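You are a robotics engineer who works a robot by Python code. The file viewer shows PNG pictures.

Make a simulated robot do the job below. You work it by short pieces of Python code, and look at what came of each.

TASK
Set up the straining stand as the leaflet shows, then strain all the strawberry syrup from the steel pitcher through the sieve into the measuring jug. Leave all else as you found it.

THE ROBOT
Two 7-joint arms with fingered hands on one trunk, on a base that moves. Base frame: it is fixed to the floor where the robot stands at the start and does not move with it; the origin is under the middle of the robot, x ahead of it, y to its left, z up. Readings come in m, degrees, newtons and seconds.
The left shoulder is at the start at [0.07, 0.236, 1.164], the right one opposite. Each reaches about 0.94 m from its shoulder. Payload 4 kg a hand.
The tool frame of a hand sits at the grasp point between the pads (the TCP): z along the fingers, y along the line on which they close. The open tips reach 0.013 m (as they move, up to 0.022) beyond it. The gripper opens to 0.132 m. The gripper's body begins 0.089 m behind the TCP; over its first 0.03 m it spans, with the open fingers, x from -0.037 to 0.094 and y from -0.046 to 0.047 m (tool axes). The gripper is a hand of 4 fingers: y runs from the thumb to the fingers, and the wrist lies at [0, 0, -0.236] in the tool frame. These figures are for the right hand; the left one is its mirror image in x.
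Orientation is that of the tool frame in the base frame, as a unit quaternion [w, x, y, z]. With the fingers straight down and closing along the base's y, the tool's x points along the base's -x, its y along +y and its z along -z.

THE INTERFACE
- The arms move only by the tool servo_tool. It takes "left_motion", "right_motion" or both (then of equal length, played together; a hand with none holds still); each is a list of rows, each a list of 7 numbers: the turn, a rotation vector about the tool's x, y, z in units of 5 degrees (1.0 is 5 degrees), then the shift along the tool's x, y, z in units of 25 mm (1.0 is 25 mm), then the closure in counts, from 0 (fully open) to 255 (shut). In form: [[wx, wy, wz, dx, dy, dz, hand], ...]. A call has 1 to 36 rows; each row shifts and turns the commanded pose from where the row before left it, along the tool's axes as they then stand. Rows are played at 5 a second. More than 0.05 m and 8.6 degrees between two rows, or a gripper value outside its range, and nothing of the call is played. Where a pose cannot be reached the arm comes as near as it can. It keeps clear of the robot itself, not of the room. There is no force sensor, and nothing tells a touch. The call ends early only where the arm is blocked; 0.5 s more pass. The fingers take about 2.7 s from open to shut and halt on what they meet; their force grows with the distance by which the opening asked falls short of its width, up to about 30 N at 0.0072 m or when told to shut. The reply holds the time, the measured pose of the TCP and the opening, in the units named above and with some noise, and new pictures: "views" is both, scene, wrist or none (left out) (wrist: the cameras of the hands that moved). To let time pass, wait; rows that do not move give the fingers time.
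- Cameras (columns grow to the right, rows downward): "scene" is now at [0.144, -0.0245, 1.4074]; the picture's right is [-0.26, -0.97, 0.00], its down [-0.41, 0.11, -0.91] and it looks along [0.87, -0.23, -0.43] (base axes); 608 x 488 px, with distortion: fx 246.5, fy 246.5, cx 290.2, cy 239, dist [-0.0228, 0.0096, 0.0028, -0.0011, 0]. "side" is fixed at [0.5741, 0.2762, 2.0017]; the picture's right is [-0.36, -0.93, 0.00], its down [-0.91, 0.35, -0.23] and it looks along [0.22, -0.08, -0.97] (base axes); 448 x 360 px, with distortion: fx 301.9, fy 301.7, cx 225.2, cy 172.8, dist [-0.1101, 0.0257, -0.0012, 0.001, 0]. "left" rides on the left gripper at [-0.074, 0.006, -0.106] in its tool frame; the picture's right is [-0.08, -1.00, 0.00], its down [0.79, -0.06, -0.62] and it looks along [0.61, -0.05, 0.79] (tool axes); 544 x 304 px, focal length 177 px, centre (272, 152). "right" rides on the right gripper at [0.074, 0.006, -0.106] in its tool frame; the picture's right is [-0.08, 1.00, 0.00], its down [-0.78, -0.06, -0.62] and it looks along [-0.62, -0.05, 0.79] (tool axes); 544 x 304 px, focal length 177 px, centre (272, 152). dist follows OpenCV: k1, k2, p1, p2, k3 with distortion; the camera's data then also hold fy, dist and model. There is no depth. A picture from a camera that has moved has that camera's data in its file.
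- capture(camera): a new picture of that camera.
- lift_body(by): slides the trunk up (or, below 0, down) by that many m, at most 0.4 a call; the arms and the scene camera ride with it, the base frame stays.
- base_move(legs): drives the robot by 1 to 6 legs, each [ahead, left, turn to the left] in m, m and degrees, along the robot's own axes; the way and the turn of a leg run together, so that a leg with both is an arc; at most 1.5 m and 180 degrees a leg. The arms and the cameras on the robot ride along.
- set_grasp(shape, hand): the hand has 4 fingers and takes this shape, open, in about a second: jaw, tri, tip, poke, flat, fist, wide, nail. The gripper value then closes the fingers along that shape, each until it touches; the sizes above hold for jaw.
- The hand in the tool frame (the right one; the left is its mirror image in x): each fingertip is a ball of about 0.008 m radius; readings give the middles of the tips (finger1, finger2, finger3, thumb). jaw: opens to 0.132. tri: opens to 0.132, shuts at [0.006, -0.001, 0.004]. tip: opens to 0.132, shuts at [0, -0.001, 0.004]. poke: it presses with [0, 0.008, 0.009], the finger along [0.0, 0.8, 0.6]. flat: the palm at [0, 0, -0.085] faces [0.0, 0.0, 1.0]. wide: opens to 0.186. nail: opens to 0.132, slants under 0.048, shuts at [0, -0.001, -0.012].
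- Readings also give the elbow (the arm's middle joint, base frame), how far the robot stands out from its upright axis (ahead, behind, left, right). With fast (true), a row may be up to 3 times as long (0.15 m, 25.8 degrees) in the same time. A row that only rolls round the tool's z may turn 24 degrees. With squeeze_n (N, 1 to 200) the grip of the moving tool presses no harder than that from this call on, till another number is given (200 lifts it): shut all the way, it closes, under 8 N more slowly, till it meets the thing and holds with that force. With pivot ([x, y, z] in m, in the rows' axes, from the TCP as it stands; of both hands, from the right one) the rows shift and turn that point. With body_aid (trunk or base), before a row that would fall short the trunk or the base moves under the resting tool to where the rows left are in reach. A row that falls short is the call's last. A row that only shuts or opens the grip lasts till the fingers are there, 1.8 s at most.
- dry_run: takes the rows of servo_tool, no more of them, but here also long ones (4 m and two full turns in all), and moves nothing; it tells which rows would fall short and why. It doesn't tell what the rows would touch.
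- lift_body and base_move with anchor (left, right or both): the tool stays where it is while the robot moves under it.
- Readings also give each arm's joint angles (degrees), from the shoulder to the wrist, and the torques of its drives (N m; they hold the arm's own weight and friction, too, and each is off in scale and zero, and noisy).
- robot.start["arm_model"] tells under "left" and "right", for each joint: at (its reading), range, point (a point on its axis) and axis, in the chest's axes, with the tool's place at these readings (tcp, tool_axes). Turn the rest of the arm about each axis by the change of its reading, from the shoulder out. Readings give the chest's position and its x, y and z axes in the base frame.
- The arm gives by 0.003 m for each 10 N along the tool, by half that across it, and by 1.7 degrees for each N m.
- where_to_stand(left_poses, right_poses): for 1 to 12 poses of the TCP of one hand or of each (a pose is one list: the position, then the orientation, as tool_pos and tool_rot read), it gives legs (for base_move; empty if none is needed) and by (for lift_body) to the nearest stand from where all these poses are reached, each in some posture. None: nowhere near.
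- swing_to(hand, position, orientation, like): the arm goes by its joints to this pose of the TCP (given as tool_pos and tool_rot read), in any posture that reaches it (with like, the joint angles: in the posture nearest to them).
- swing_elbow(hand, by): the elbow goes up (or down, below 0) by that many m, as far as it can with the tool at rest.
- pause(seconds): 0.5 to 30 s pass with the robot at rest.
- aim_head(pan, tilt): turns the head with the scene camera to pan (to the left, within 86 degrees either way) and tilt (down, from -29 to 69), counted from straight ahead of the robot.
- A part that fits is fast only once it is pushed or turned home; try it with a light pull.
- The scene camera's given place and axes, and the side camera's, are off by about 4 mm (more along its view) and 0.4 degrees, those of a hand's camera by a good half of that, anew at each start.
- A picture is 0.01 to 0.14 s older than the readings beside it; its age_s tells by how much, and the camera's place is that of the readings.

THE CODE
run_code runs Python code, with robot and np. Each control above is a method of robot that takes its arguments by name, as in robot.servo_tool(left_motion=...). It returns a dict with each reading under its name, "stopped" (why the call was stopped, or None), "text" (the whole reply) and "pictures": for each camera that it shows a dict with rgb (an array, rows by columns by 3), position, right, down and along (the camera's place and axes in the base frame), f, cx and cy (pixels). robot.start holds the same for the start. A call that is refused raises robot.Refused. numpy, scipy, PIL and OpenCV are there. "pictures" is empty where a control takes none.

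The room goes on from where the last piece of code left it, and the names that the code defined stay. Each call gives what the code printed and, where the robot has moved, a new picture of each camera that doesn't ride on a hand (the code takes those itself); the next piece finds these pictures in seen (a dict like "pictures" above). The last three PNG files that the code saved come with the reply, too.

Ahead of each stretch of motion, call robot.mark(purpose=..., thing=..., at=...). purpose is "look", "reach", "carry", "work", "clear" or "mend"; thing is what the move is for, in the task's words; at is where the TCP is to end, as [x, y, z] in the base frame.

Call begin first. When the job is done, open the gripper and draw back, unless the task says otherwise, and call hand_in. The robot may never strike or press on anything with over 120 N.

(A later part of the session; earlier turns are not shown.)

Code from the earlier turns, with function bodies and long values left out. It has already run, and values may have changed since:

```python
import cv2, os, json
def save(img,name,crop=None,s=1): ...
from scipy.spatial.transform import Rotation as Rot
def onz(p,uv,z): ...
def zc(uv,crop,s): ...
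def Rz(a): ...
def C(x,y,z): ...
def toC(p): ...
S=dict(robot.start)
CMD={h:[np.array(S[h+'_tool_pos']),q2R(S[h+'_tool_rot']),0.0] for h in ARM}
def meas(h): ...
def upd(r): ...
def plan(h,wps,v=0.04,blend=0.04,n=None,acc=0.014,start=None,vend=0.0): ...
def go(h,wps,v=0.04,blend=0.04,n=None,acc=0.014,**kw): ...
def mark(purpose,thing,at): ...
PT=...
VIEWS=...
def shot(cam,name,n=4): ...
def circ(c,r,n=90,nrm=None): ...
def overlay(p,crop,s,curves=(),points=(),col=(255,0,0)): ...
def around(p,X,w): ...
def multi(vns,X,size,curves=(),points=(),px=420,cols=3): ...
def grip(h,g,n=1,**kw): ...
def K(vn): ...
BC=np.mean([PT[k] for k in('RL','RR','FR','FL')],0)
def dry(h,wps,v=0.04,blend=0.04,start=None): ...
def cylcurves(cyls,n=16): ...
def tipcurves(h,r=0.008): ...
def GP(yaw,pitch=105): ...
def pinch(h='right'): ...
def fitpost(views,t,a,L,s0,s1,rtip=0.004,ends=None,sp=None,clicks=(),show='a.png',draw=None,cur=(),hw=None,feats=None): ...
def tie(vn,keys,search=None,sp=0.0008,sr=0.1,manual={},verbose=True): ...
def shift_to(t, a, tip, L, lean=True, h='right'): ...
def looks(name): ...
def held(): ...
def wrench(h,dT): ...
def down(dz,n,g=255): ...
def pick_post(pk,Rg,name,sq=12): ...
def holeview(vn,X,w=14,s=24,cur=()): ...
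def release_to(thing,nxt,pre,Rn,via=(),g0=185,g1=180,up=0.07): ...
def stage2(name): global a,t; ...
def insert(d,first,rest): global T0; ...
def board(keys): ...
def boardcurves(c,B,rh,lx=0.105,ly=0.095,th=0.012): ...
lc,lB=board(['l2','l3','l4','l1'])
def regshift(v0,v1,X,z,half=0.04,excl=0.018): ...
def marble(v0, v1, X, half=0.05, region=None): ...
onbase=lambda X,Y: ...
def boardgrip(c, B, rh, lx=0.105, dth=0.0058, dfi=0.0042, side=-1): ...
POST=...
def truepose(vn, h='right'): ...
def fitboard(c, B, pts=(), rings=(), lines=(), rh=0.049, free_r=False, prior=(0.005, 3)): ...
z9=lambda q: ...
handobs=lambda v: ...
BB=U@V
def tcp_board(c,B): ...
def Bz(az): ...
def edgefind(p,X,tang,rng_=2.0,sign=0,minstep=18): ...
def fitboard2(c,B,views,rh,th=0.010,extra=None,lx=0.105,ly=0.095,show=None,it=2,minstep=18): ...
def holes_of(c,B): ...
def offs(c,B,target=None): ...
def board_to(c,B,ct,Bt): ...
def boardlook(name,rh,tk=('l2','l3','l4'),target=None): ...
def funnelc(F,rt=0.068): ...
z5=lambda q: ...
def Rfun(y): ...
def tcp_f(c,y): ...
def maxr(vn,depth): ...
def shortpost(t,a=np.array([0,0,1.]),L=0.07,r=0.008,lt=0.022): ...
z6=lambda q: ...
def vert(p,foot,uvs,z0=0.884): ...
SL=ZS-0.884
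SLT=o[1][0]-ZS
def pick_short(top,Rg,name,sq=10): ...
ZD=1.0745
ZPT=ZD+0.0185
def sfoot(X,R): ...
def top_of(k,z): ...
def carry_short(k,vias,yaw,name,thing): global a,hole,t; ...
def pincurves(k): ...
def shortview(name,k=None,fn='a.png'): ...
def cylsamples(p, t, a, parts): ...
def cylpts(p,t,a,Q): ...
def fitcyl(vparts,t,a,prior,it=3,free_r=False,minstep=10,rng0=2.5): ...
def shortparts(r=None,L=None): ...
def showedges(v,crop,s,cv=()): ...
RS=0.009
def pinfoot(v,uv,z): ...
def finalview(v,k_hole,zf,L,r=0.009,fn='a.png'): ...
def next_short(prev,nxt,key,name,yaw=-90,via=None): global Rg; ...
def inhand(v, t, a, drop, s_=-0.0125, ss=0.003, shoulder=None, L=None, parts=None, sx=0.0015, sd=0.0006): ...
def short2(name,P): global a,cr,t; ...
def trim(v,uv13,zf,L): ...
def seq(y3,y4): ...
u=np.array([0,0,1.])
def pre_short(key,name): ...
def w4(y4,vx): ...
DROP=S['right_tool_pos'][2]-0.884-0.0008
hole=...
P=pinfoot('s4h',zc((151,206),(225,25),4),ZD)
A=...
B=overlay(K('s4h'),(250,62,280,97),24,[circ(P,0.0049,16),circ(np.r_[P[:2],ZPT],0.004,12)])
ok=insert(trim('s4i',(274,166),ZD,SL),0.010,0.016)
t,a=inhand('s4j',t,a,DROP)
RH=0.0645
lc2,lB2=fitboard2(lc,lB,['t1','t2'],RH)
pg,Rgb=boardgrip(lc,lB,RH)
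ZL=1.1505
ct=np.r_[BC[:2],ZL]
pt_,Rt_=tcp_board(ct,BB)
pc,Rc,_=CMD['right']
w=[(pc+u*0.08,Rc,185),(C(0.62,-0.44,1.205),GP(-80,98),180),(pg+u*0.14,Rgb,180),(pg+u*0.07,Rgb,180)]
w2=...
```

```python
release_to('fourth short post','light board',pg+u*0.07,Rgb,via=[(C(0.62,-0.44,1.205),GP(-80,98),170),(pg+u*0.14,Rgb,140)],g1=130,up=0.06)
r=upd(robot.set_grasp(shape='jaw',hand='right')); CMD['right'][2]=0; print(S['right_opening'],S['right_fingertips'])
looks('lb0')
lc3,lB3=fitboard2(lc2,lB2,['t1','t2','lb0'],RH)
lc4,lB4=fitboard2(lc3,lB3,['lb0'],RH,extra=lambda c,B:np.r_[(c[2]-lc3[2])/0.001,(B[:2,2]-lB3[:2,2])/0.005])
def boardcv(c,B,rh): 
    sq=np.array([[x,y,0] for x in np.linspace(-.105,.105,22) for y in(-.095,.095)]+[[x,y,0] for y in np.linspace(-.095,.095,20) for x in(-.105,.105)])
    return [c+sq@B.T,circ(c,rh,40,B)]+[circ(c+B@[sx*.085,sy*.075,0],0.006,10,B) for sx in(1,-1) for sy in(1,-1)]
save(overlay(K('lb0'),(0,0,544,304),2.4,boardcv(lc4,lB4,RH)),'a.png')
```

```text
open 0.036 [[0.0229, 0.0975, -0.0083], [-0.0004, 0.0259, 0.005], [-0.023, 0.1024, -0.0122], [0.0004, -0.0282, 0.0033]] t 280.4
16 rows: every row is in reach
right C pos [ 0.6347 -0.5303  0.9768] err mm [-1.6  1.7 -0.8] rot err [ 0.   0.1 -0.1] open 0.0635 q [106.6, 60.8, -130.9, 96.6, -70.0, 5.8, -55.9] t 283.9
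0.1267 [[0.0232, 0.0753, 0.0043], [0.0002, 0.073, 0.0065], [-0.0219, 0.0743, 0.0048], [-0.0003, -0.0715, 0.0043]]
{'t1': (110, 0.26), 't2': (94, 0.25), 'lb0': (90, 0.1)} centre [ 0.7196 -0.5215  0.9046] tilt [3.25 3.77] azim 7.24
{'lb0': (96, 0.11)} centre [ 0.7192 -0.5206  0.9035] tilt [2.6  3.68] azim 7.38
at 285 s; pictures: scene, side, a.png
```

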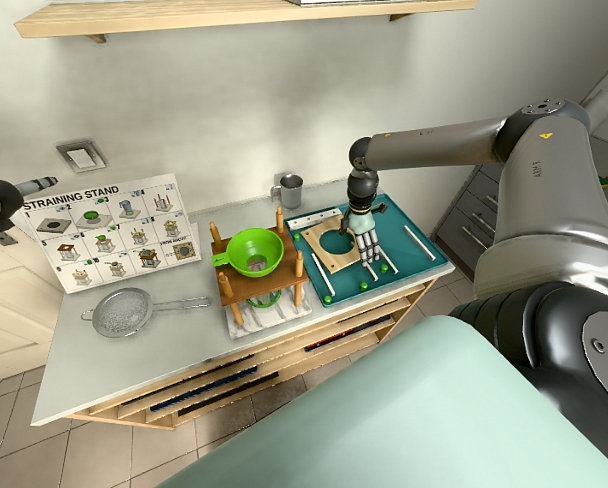

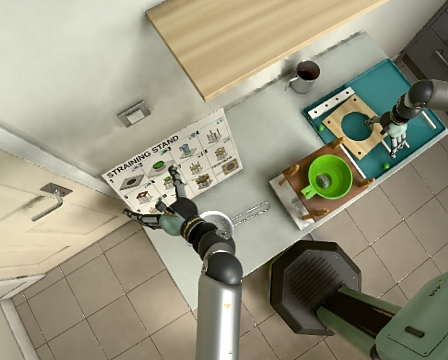

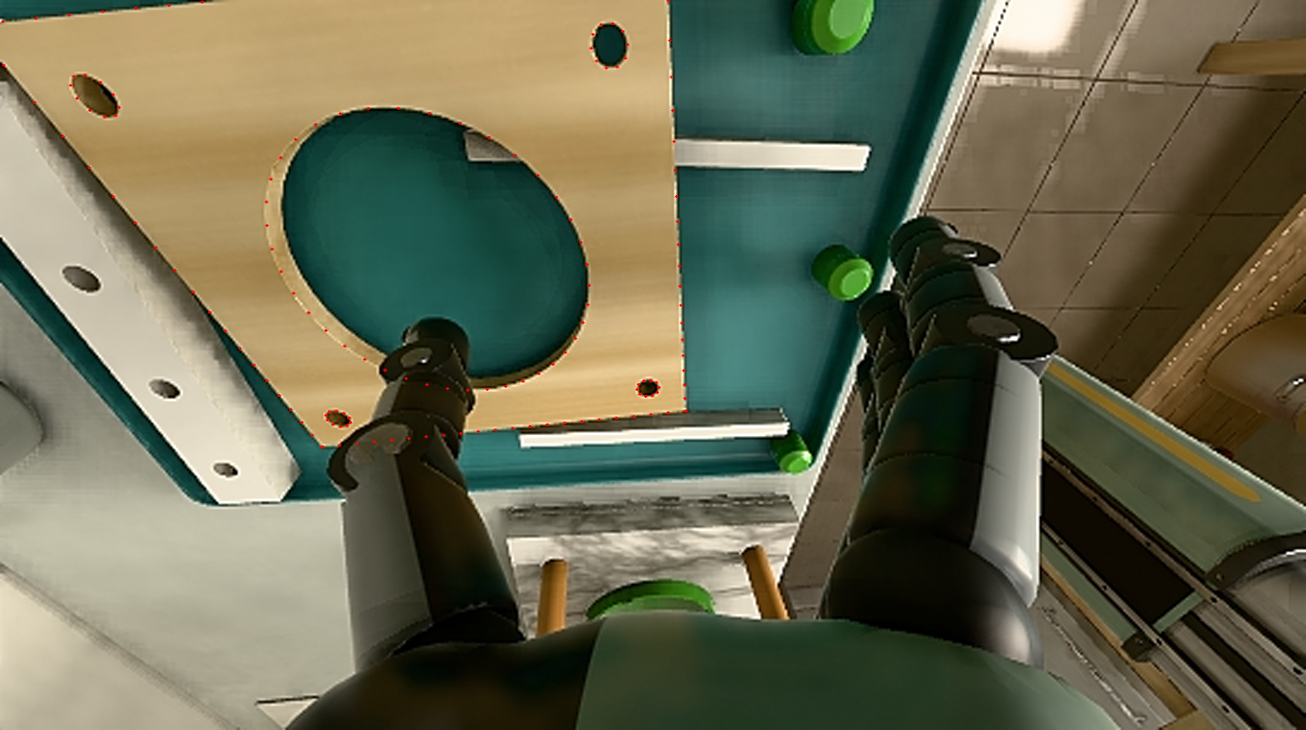

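```python
lc,lB=(lc4+lc3)/2,lB4
pg,Rgb=boardgrip(lc,lB,RH); pg=pg+C(0.001,-0.0007,0.0005); print(toC(pg))
mark('reach','light board',pg)
go('right',[(pg+u*0.035,Rgb,110),(pg,Rgb,130)],v=0.012,acc=0.006); print(S['right_fingertips'])
shot('right','lb1',2)
save(overlay(K('lb1'),(120,0,420,220),3.5,boardcv(lc,lB,RH)+tipcurves('right')),'a.png')
pt,Rt=meas('right'); print([np.round(lB.T@(pt+Rt@np.array(x)-lc),4) for x in S['right_fingertips']])
```

```text
[ 0.6362 -0.5327  0.9083]
right C pos [ 0.6355 -0.5325  0.9076] err mm [-0.7  0.2 -0.7] rot err [ 0.1 -0.  -0.3] open 0.0658 q [94.2, 58.9, -126.7, 90.5, -63.8, 2.4, -58.1] t 287.5
[[0.0235, 0.0396, 0.0055], [-0.0001, 0.0404, 0.0058], [-0.0228, 0.0405, 0.0053], [0.0001, -0.0433, 0.0039]]
[array([-0.1247, -0.0238, -0.0042]), array([-0.1254, -0.0002, -0.0044]), array([-0.1254,  0.0225, -0.0039]), array([-0.0418, -0.0008, -0.0075])]
at 287 s; pictures: scene, side, a.png
```

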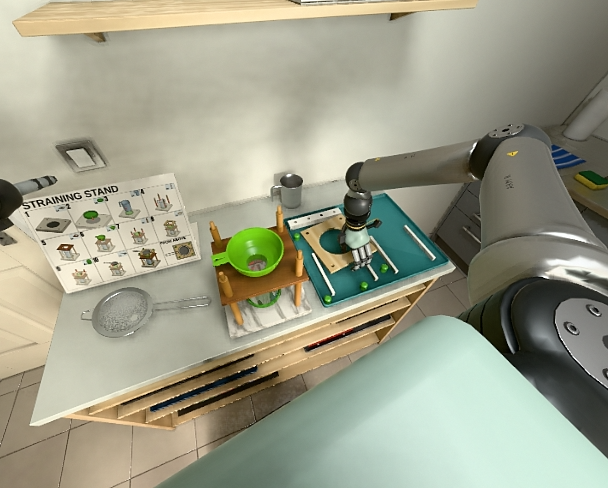

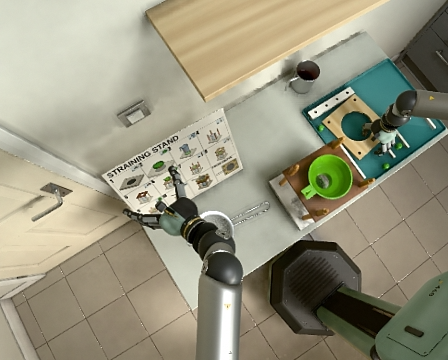

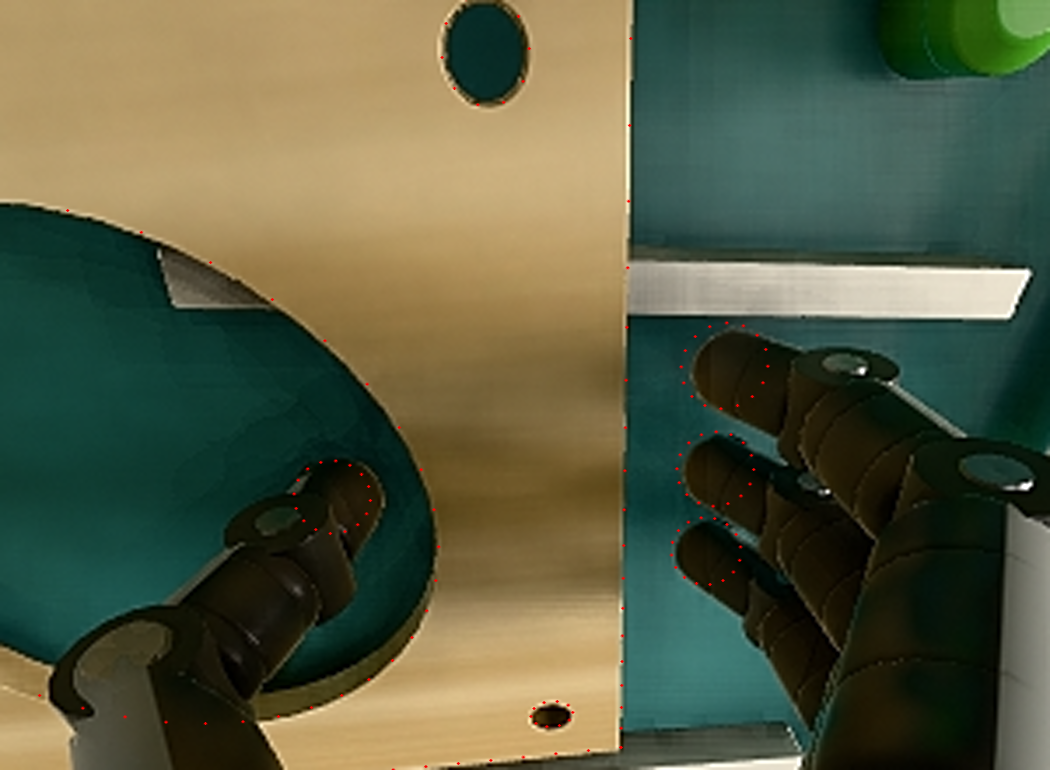

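```python
grip('right',255,1,squeeze_n=28)
pt,Rt=meas('right'); print([np.round(lB.T@(pt+Rt@np.array(x)-lc),4) for x in S['right_fingertips']])
HB=dict(c=Rt.T@(lc-pt),B=Rt.T@lB)
pc,Rc,_=CMD['right']
def wl(v1,a1,v2,a2): return [(pc+u*0.05,Rc),tcp_board(C(*v1),Rz(a1-88.87)@BB),tcp_board(C(*v2),Rz(a2-88.87)@BB),tcp_board(ct+u*0.065,BB),tcp_board(ct+u*0.037,BB)]
for args in(((0.75,-0.50,1.08),25,(0.71,-0.44,1.215),60),((0.76,-0.48,1.10),20,(0.72,-0.40,1.215),55),((0.73,-0.51,1.08),35,(0.70,-0.46,1.215),75)):
    dry('right',wl(*args)+[tcp_board(ct-u*0.004,BB)],v=0.03)
```

```text
open 0.0355 [[0.0231, 0.0241, 0.0053], [-0.0004, 0.0243, 0.005], [-0.0225, 0.0237, 0.005], [-0.0003, -0.0278, 0.0029]] t 289.5
[array([-0.1078, -0.0241, -0.0045]), array([-0.1078, -0.0006, -0.0042]), array([-0.1071,  0.0215, -0.0042]), array([-0.0557, -0.001 , -0.0052])]
25 rows: every row is in reach
25 rows: every row is in reach
28 rows: every row is in reach
at 290 s; pictures: scene, side
```

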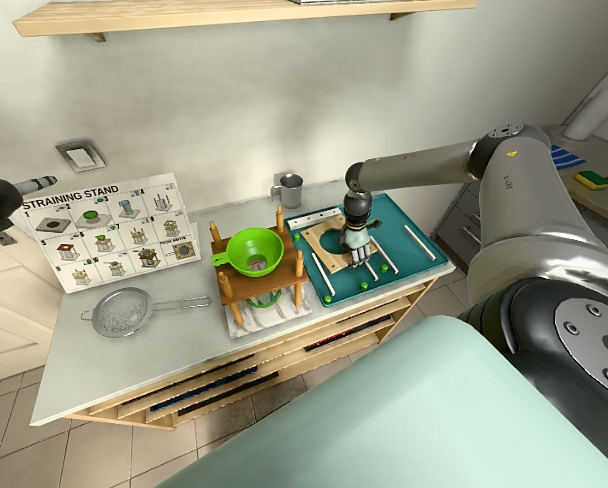

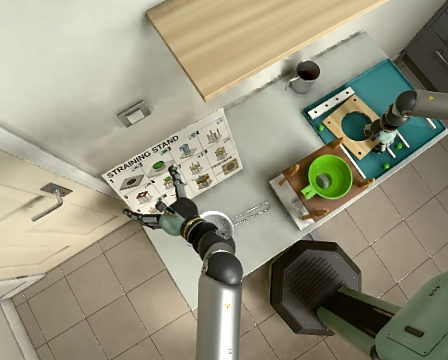

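```python
mark('carry','light board',tcp_board(ct,BB)[0])
go('right',[(pc+u*0.06,Rc)],v=0.02,acc=0.005); print(S['right_fingertips'])
looks('lb2'); pt,Rt=meas('right')
c_,B_=fitboard2(pt+Rt@HB['c'],Rt@HB['B'],['t1','t2'],RH)
c5,B5=fitboard2(pt+Rt@HB['c'],Rt@HB['B'],['lb2'],RH,it=3)
print('pred',toC(pt+Rt@HB['c']),np.degrees(toC((Rt@HB['B'])[:,2])[:2]))
save(overlay(K('lb2'),(0,0,420,250),2.8,boardcv(c5,B5,RH)),'a.png')
save(multi(['t1','t2'],c_,0.16,boardcv(c_,B_,RH),px=500),'b.png')
```

```text
right C pos [ 0.6364 -0.5328  0.9673] err mm [ 0.3 -0.1 -1. ] rot err [ 0.   0.2 -0.1] open 0.0355 q [101.5, 62.2, -123.8, 95.2, -73.2, 4.0, -57.7] t 291.6
[[0.0231, 0.0241, 0.0053], [-0.0004, 0.0243, 0.005], [-0.0225, 0.0237, 0.005], [-0.0003, -0.0278, 0.0029]]
{'t1': (108, 0.18), 't2': (87, 0.18)} centre [ 0.7204 -0.5237  0.9633] tilt [2.98 1.33] azim 7.84
{'lb2': (58, 0.11)} centre [ 0.7203 -0.5197  0.9632] tilt [3.66 3.71] azim 7.43
pred [ 0.7187 -0.5207  0.9632] [2.755  3.6767]
at 292 s; pictures: scene, side, a.png, b.png
```

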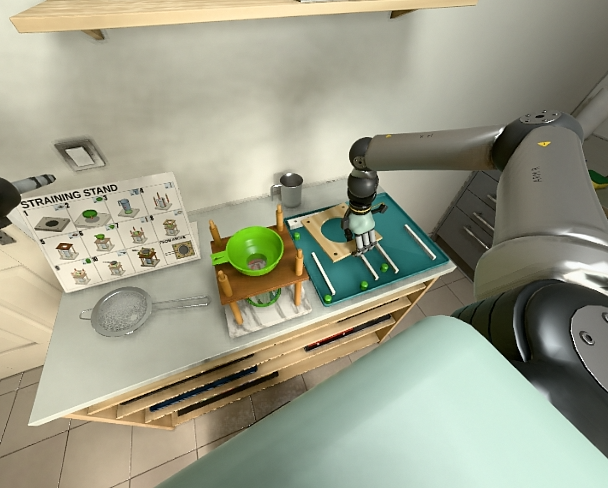

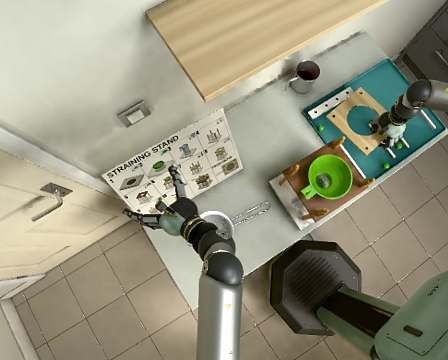

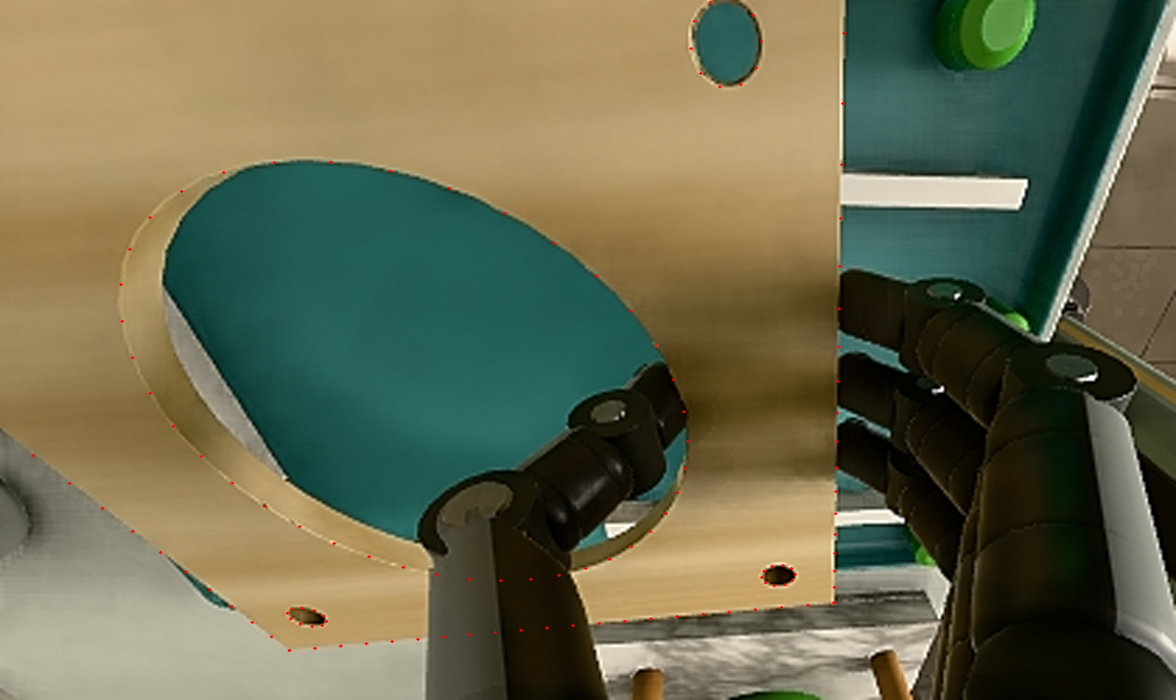

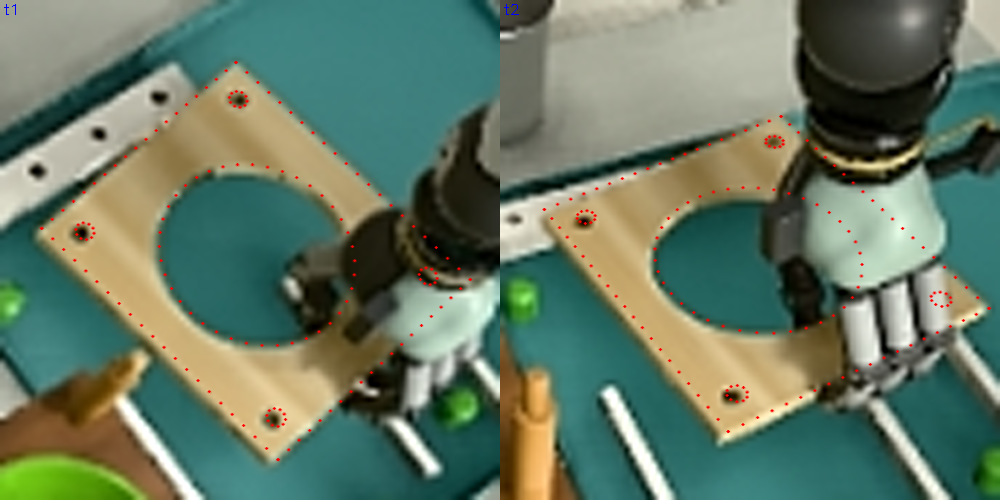

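```python
HB=dict(c=Rt.T@(c5-pt),B=Rt.T@B5)
ZS2=1.1405; ZT2=1.163
POST={k:np.r_[PT[k][:2],ZT2] for k in('RL','RR','FR','FL')}
def clear_board(w):
    ps=plan('right',w,0.01,0.04); out=[]
    g=np.array([[x,y,-0.01] for x in np.linspace(-.105,.105,15) for y in np.linspace(-.095,.095,15)])
    for p,R,_ in ps:
        W=p+R@HB['c']+g@(R@HB['B']).T; d=1
        for k,X in POST.items(): d=min(d,np.hypot(np.maximum(np.linalg.norm(W[:,:2]-X[:2],axis=1)-0.009,0),np.maximum(W[:,2]-ZT2,0)).min())
        q=np.abs((W-np.r_[BC[:2],1.0])@BB)-[0.105,0.095,0.075]; d=min(d,np.linalg.norm(np.maximum(q,0),axis=1).min()); out.append(d)
    return np.round(out,3)
w=[tcp_board(C(0.735,-0.51,1.09),Rz(22-88.87)@BB),tcp_board(C(0.715,-0.47,1.215),Rz(55-88.87)@BB),tcp_board(ct+u*0.065,BB),tcp_board(ct+u*0.037,BB)]
print(clear_board(w)[::3]); dry('right',w+[tcp_board(ct-u*0.004,BB)],v=0.03)
cv=[c for k in POST for c in cylcurves(shortpost(np.r_[POST[k][:2],ZS2],u,SL,RS,SLT),12)]
save(np.vstack([np.hstack([multi([v],POST[k]-u*0.03,0.06,cv,px=300) for k in POST]) for v in('t1','t2')]),'a.png')
```

```text
[0.104 0.101 0.098 0.094 0.088 0.082 0.079 0.069 0.054 0.041 0.038 0.041 0.042 0.042 0.042 0.042 0.042 0.042 0.042 0.03 ]
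24 rows: every row is in reach
at 292 s; pictures: scene, side, a.png
```

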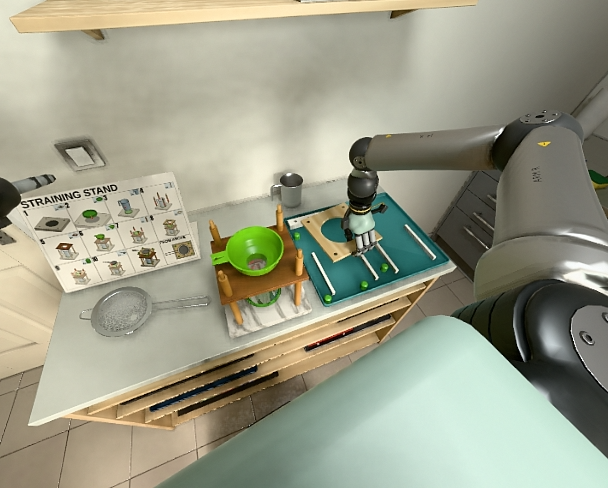

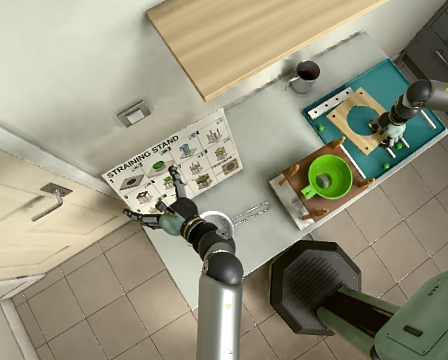

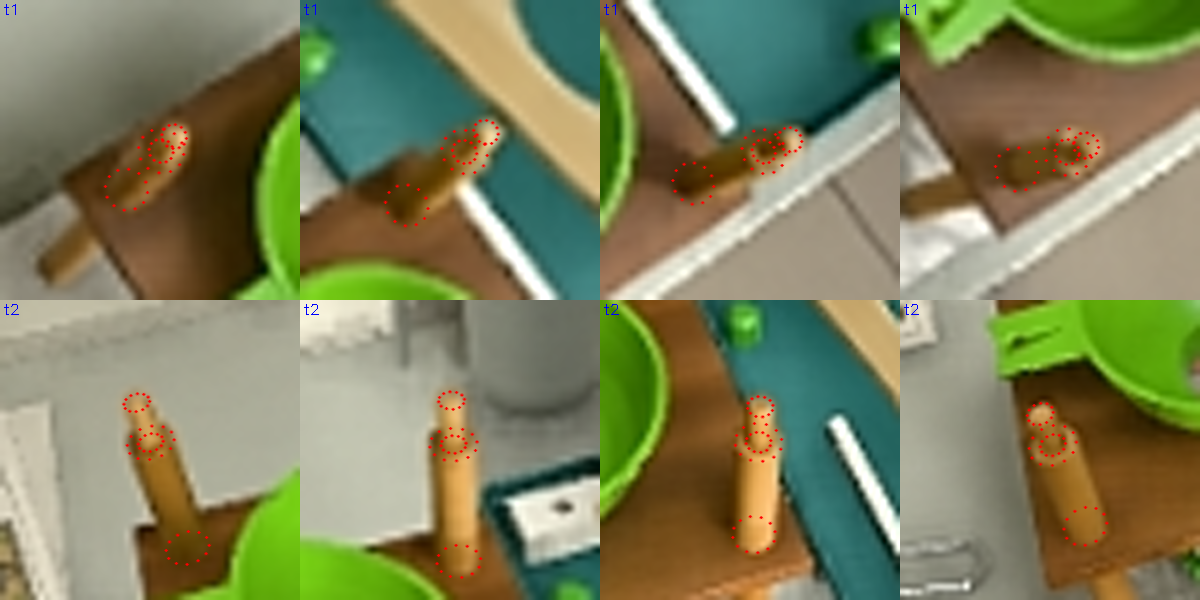

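```python
VIEWS['pt1']=VIEWS['t1']; VIEWS['pt2']=VIEWS['t2']
go('right',w,v=0.03,acc=0.006,blend=0.05); print(S['right_fingertips'])
def lblook(name):
    global c5,B5,c_,B_
    looks(name); pt,Rt=meas('right')
    c5,B5=fitboard2(pt+Rt@HB['c'],Rt@HB['B'],[name],RH,it=3); offs(c5,B5)
    c_,B_=fitboard2(c5,B5,['t1','t2'],RH); offs(c_,B_)
    cv=[c for k in POST for c in cylcurves(shortpost(np.r_[POST[k][:2],ZS2],u,SL,RS,SLT),12)]
    save(overlay(K(name),(0,0,420,250),2.8,boardcv(c5,B5,RH)+cv),'a.png')
    save(multi(['t1','t2'],c_,0.16,boardcv(c_,B_,RH)+cv,px=560),'b.png')
lblook('lb3')
```

```text
right C pos [ 0.6126 -0.2983  1.184 ] err mm [-2.6 -0.1 -1.4] rot err [-0.  -0.4  0.1] open 0.0353 q [135.5, 36.2, -126.6, 117.6, -70.2, 27.3, -96.8] t 297.1
[[0.0231, 0.0241, 0.0053], [-0.0004, 0.0243, 0.005], [-0.0225, 0.0237, 0.005], [-0.0003, -0.0278, 0.0029]]
{'lb3': (70, 0.11)} centre [ 0.6126 -0.2119  1.1861] tilt [-0.35  0.87] azim 88.83
{'RL': [-2.1, 1.3, 22.3], 'FL': [-2.2, 1.4, 21.4], 'RR': [-2.3, 1.4, 24.9], 'FR': [-2.4, 1.5, 23.9]}
{'t1': (94, 0.15), 't2': (80, 0.13)} centre [ 0.6128 -0.211   1.1853] tilt [-0.2   0.33] azim 89.07
{'RL': [-2.3, 2.5, 22.1], 'FL': [-2.4, 2.0, 21.6], 'RR': [-1.7, 2.6, 23.1], 'FR': [-1.8, 2.1, 22.6]}
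at 297 s; pictures: scene, side, a.png, b.png
```

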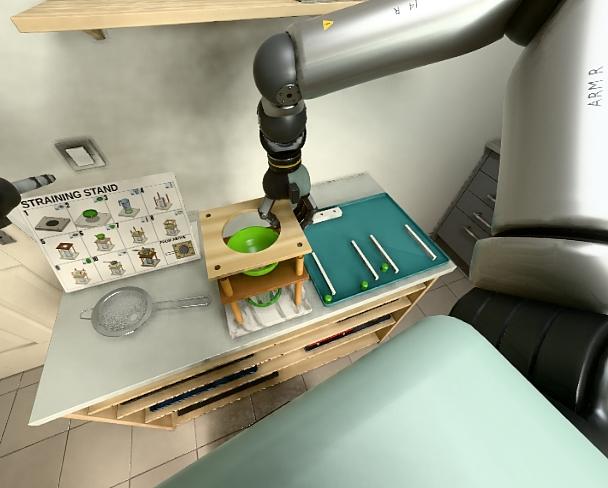

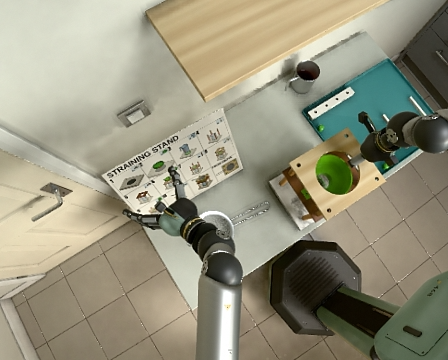

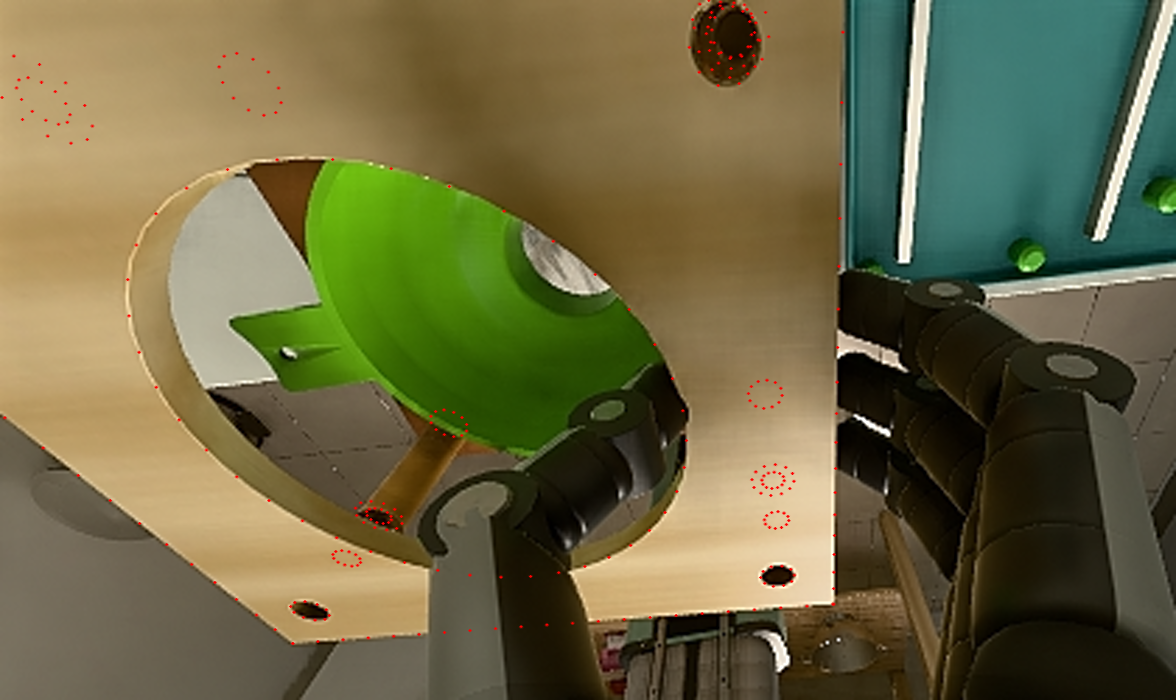

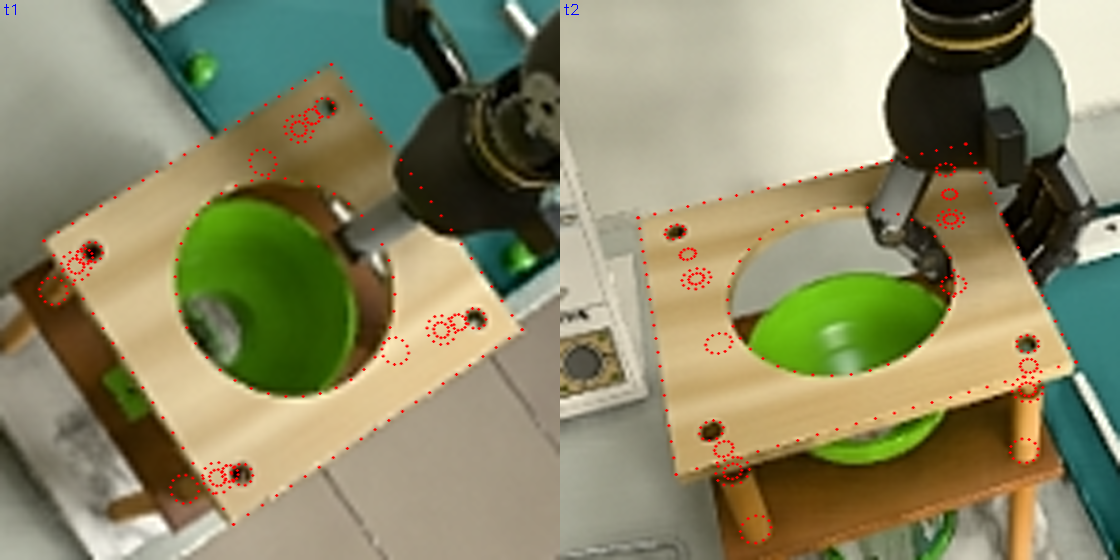

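```python
cm=(c5+c_)/2; Bm=Rot.from_matrix([B5,B_]).mean().as_matrix()
pn,Rn=board_to(cm,Bm,np.r_[BC[:2],ZT2+0.013],BB)
go('right',[(pn,Rn)],v=0.008,acc=0.004)
lblook('lb4')
g=lambda im,e=0.5:np.clip(255*(im/255.)**e,0,255).astype(np.uint8)
def pinview(name):
    hs=holes_of(c5,B5); p=K(name); cr=around(p,hs['RR'],22)
    cv=[circ(POST['RR'],0.004,16),circ(hs['RR'],0.006,24),circ(hs['RR']-u*0.01,0.006,24)]
    cr2=around(p,POST['FL']-u*0.03,30); cvp=cylcurves(shortpost(np.r_[POST['FL'][:2],ZS2],u,SL,RS,SLT),12)
    save(np.hstack([g(overlay(p,cr,10)),g(overlay(p,cr,10,cv)),cv2.resize(g(overlay(p,cr2,7,cvp),0.7),(440,440))]),'a.png'); return cr
cr=pinview('lb4'); print(cr)
```

```text
right C pos [ 0.6164 -0.3005  1.175 ] err mm [-0.9 -0.5  0.3] rot err [-0.2 -0.3  0.2] open 0.0353 q [134.2, 36.7, -127.2, 117.3, -69.5, 26.3, -97.4] t 298.0
{'lb4': (68, 0.11)} centre [ 0.6143 -0.2139  1.1754] tilt [0.1  0.41] azim 88.85
{'RL': [-0.4, -0.7, 11.7], 'FL': [-0.5, -0.7, 11.9], 'RR': [-0.5, -0.6, 12.9], 'FR': [-0.6, -0.5, 13.1]}
{'t1': (95, 0.28), 't2': (81, 0.14)} centre [ 0.6147 -0.2137  1.1759] tilt [ 0.17 -0.47] azim 89.35
{'RL': [-0.7, 0.1, 13.3], 'FL': [-0.8, -1.2, 13.8], 'RR': [0.6, 0.1, 12.0], 'FR': [0.5, -1.1, 12.4]}
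(236, 0, 280, 44)
at 298 s; pictures: scene, side, b.png, a.png
```

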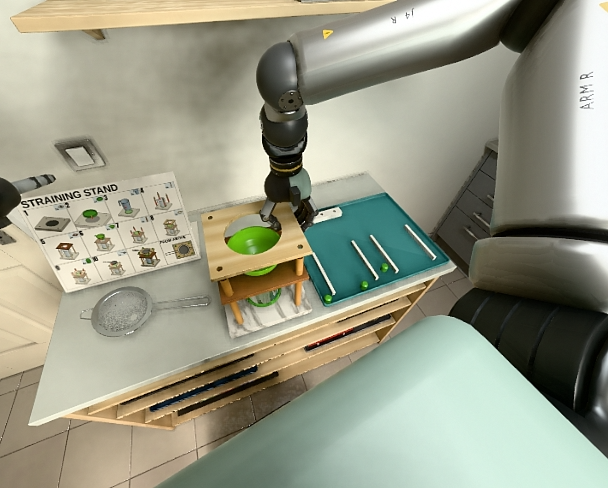

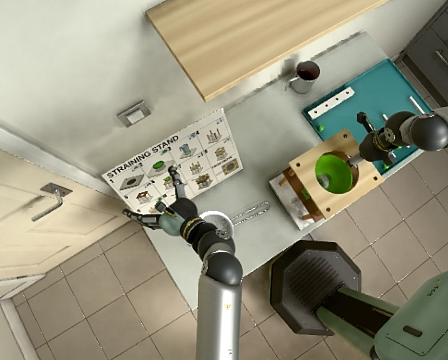

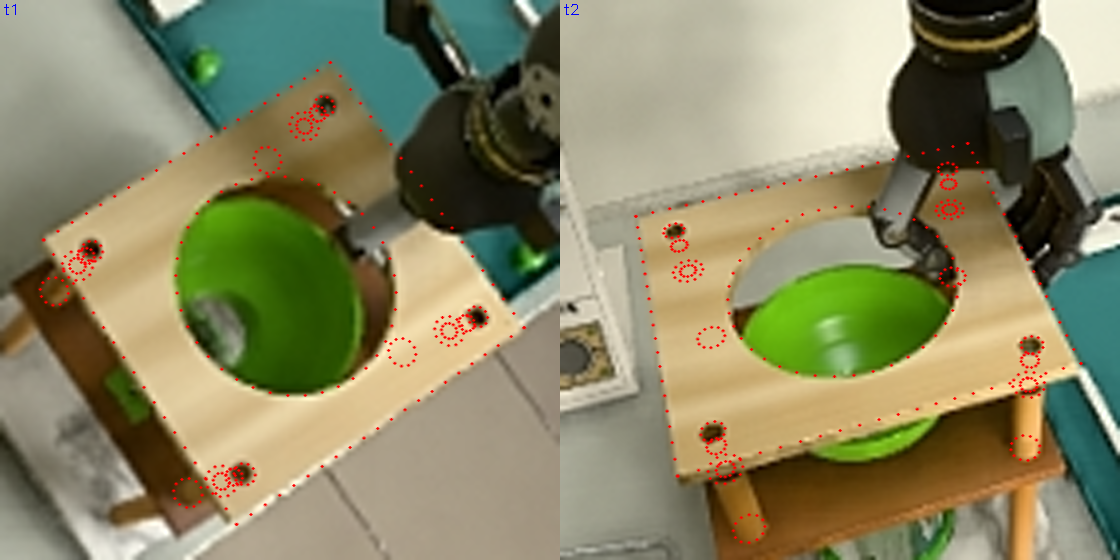

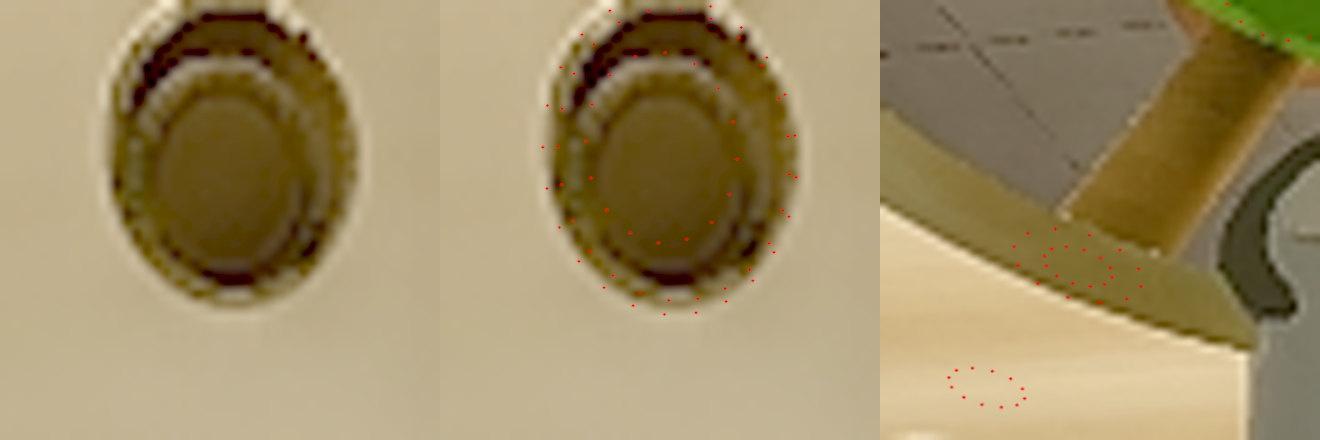

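```python
Pp=onz(K('lb4'),zc((227,173),cr,10),ZT2); d=Pp-holes_of(c5,B5)['RR']; d[2]=0; print(toC(d)*1000)
mark('work','light board',CMD['right'][0]-u*0.025)
ok=insert(d*0.75,0.009,0.0); 
lblook('lb5')
```

```text
[-0.5181  0.487   0.    ]
right C pos [ 0.6141 -0.2994  1.1659] err mm [-2.8  0.3  0.2] rot err [-0.2 -0.4  0.3] open 0.0355 q [133.2, 36.7, -127.3, 117.6, -68.9, 25.1, -96.9] t 299.3
force [ 0.08   -0.1862 -0.2532] [[0.0231, 0.0241, 0.0053], [-0.0004, 0.0243, 0.005], [-0.0225, 0.0237, 0.005], [-0.0003, -0.0278, 0.0029]]
{'lb5': (68, 0.1)} centre [ 0.6155 -0.2133  1.1663] tilt [-0.15  0.55] azim 88.88
{'RL': [0.7, -0.1, 2.7], 'FL': [0.6, -0.1, 2.3], 'RR': [0.7, 0.0, 4.3], 'FR': [0.6, 0.0, 3.9]}
{'t1': (97, 0.3), 't2': (82, 0.13)} centre [ 0.6145 -0.2124  1.1673] tilt [ 0.18 -0.33] azim 89.32
{'RL': [-0.9, 1.3, 4.6], 'FL': [-1.0, 0.2, 5.0], 'RR': [0.4, 1.4, 3.6], 'FR': [0.3, 0.3, 4.0]}
at 299 s; pictures: scene, side, a.png, b.png
```

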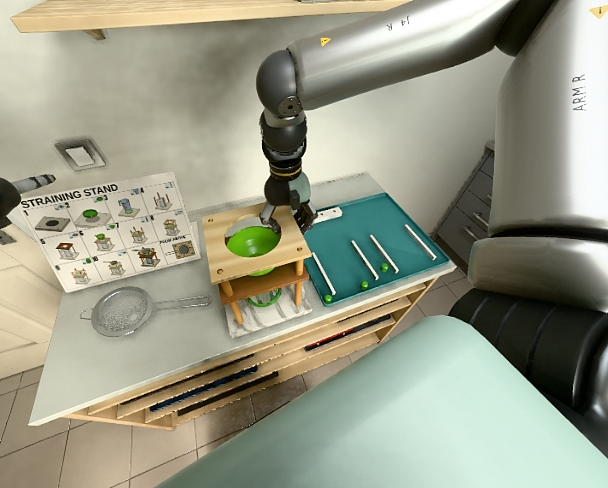

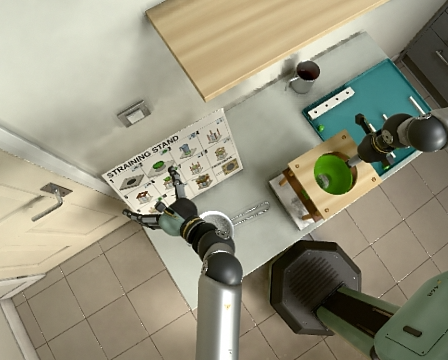

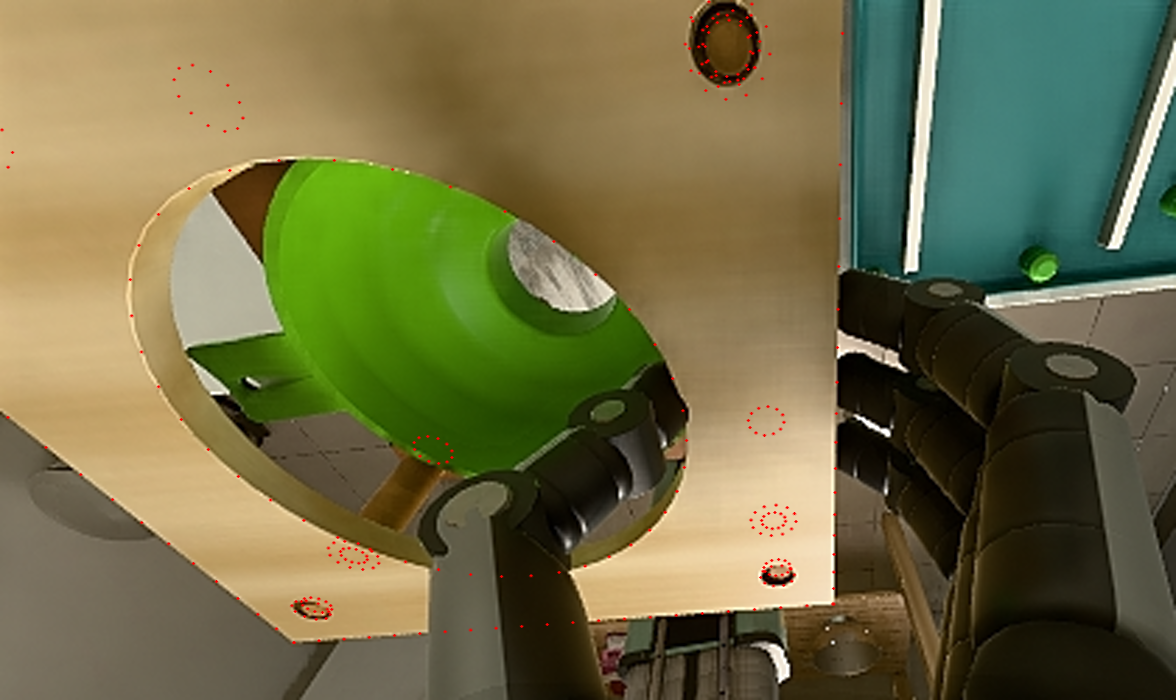

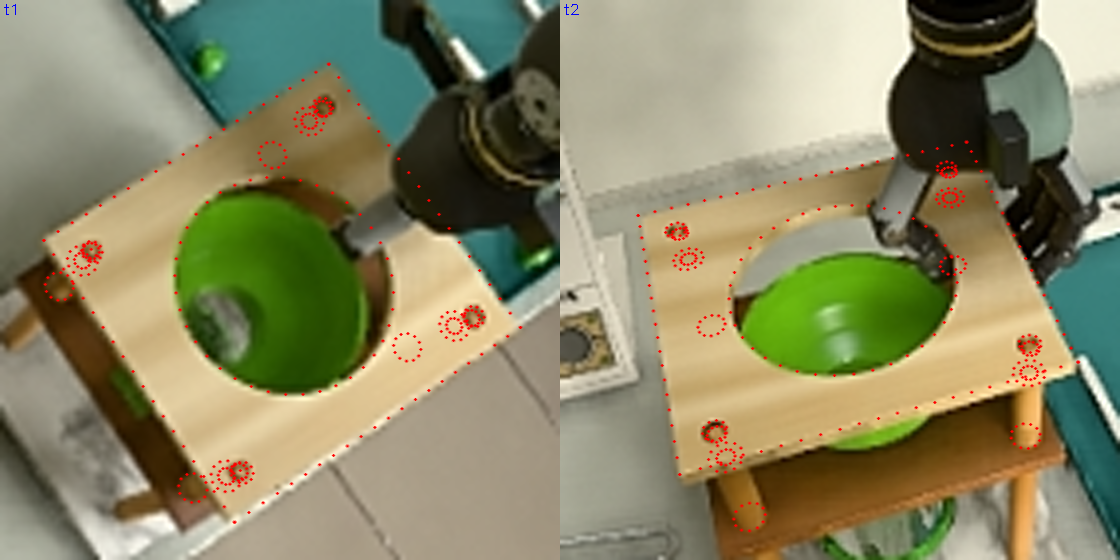

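```python
down(0.0165,5)
lblook('lb6')
```

```text
right C pos [ 0.6146 -0.3     1.1517] err mm [-2.3 -0.3  2.5] rot err [-0.  -0.5  0.2] open 0.0355 q [131.4, 36.8, -127.6, 117.9, -67.9, 23.0, -96.5] t 300.6
[[0.0231, 0.0241, 0.0053], [-0.0004, 0.0243, 0.005], [-0.0225, 0.0237, 0.005], [-0.0003, -0.0278, 0.0029]] force [ 0.4329 -1.0935  5.9593]
{'lb6': (56, 0.22)} centre [ 0.6144 -0.2144  1.154 ] tilt [-1.   -0.12] azim 88.43
{'RL': [0.3, -1.8, -7.5], 'FL': [0.2, -0.6, -10.1], 'RR': [-1.1, -1.7, -7.9], 'FR': [-1.1, -0.4, -10.5]}
{'t1': (97, 0.41), 't2': (84, 0.22)} centre [ 0.6138 -0.2128  1.1543] tilt [ 0.05 -0.58] azim 88.81
{'RL': [-0.9, 0.3, -7.9], 'FL': [-1.0, 0.5, -7.8], 'RR': [-1.1, 0.4, -9.6], 'FR': [-1.2, 0.6, -9.5]}
at 301 s; pictures: scene, side, a.png, b.png
```

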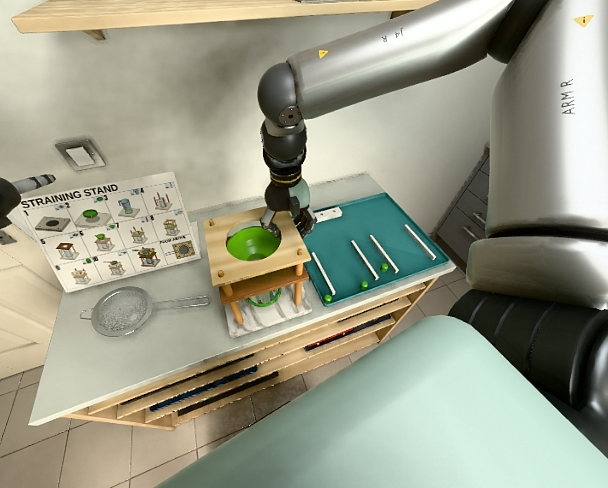

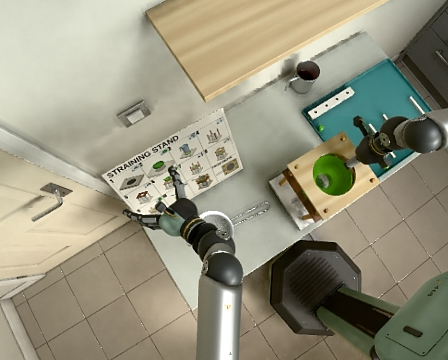

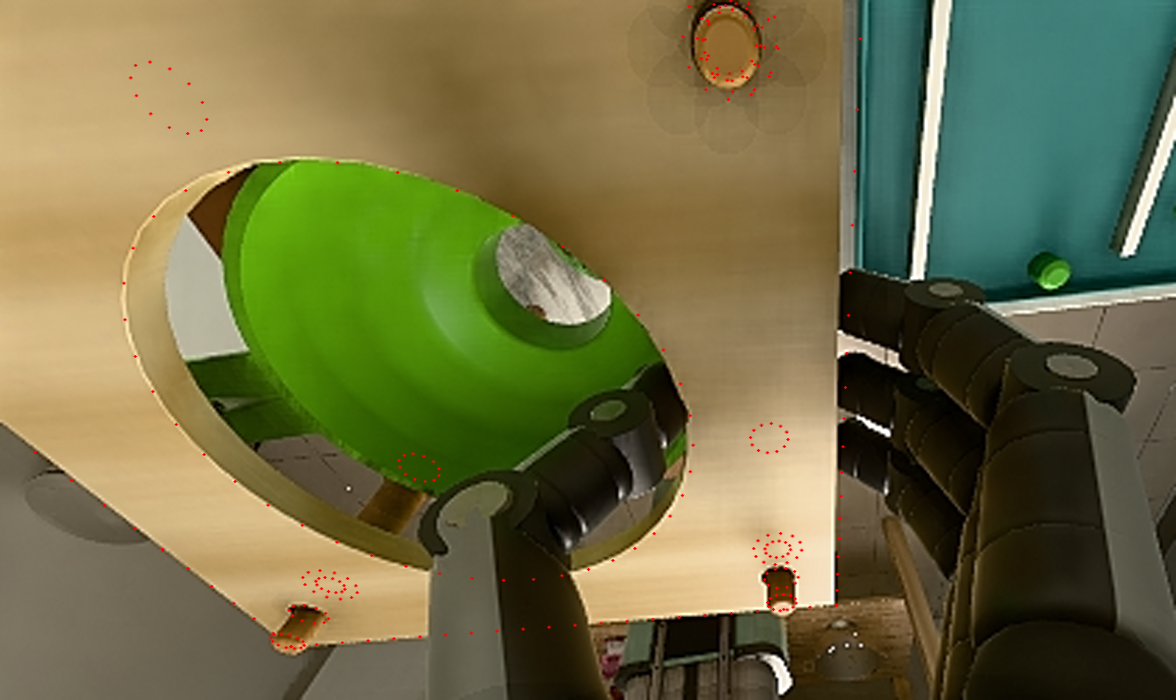

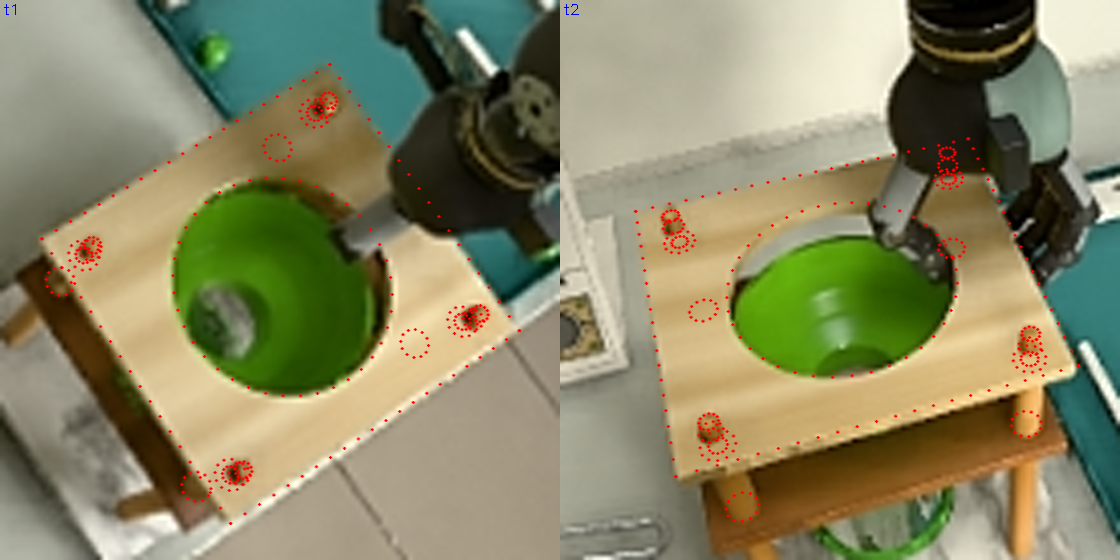

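```python
c6,B6=fitboard2(np.r_[BC[:2],1.152],BB,['lb6'],RH,it=3); offs(c6,B6)
c7,B7=fitboard2(np.r_[BC[:2],1.152],BB,['t1','t2'],RH,it=3); offs(c7,B7)
p=K('lb6'); hs=holes_of(c6,B6)
T=[]
for k in('FR','FL','RR'):
    cr_=around(p,hs[k]+u*0.005,16); T.append(overlay(p,cr_,13,[circ(hs[k],0.006,16),circ(hs[k]+u*0.0125,0.004,16)])); print(k,cr_)
save(np.hstack(T),'a.png')
save(np.hstack([overlay(K('t2'),(195,200,325,320),7)]),'b.png')
```

```text
{'lb6': (70, 0.11)} centre [ 0.6143 -0.2125  1.1528] tilt [-0.28  0.03] azim 88.97
{'RL': [-0.6, 0.8, -9.9], 'FL': [-0.7, 0.6, -10.6], 'RR': [-0.3, 0.9, -9.8], 'FR': [-0.4, 0.7, -10.6]}
{'t1': (97, 0.42), 't2': (84, 0.21)} centre [ 0.6138 -0.2127  1.1542] tilt [ 0.05 -0.53] azim 88.84
{'RL': [-0.9, 0.4, -8.1], 'FL': [-1.0, 0.5, -7.9], 'RR': [-1.0, 0.5, -9.7], 'FR': [-1.1, 0.6, -9.5]}
FR (261, 194, 293, 226)
FL (90, 207, 122, 239)
RR (242, 0, 274, 32)
at 301 s; pictures: a.png, b.png
```

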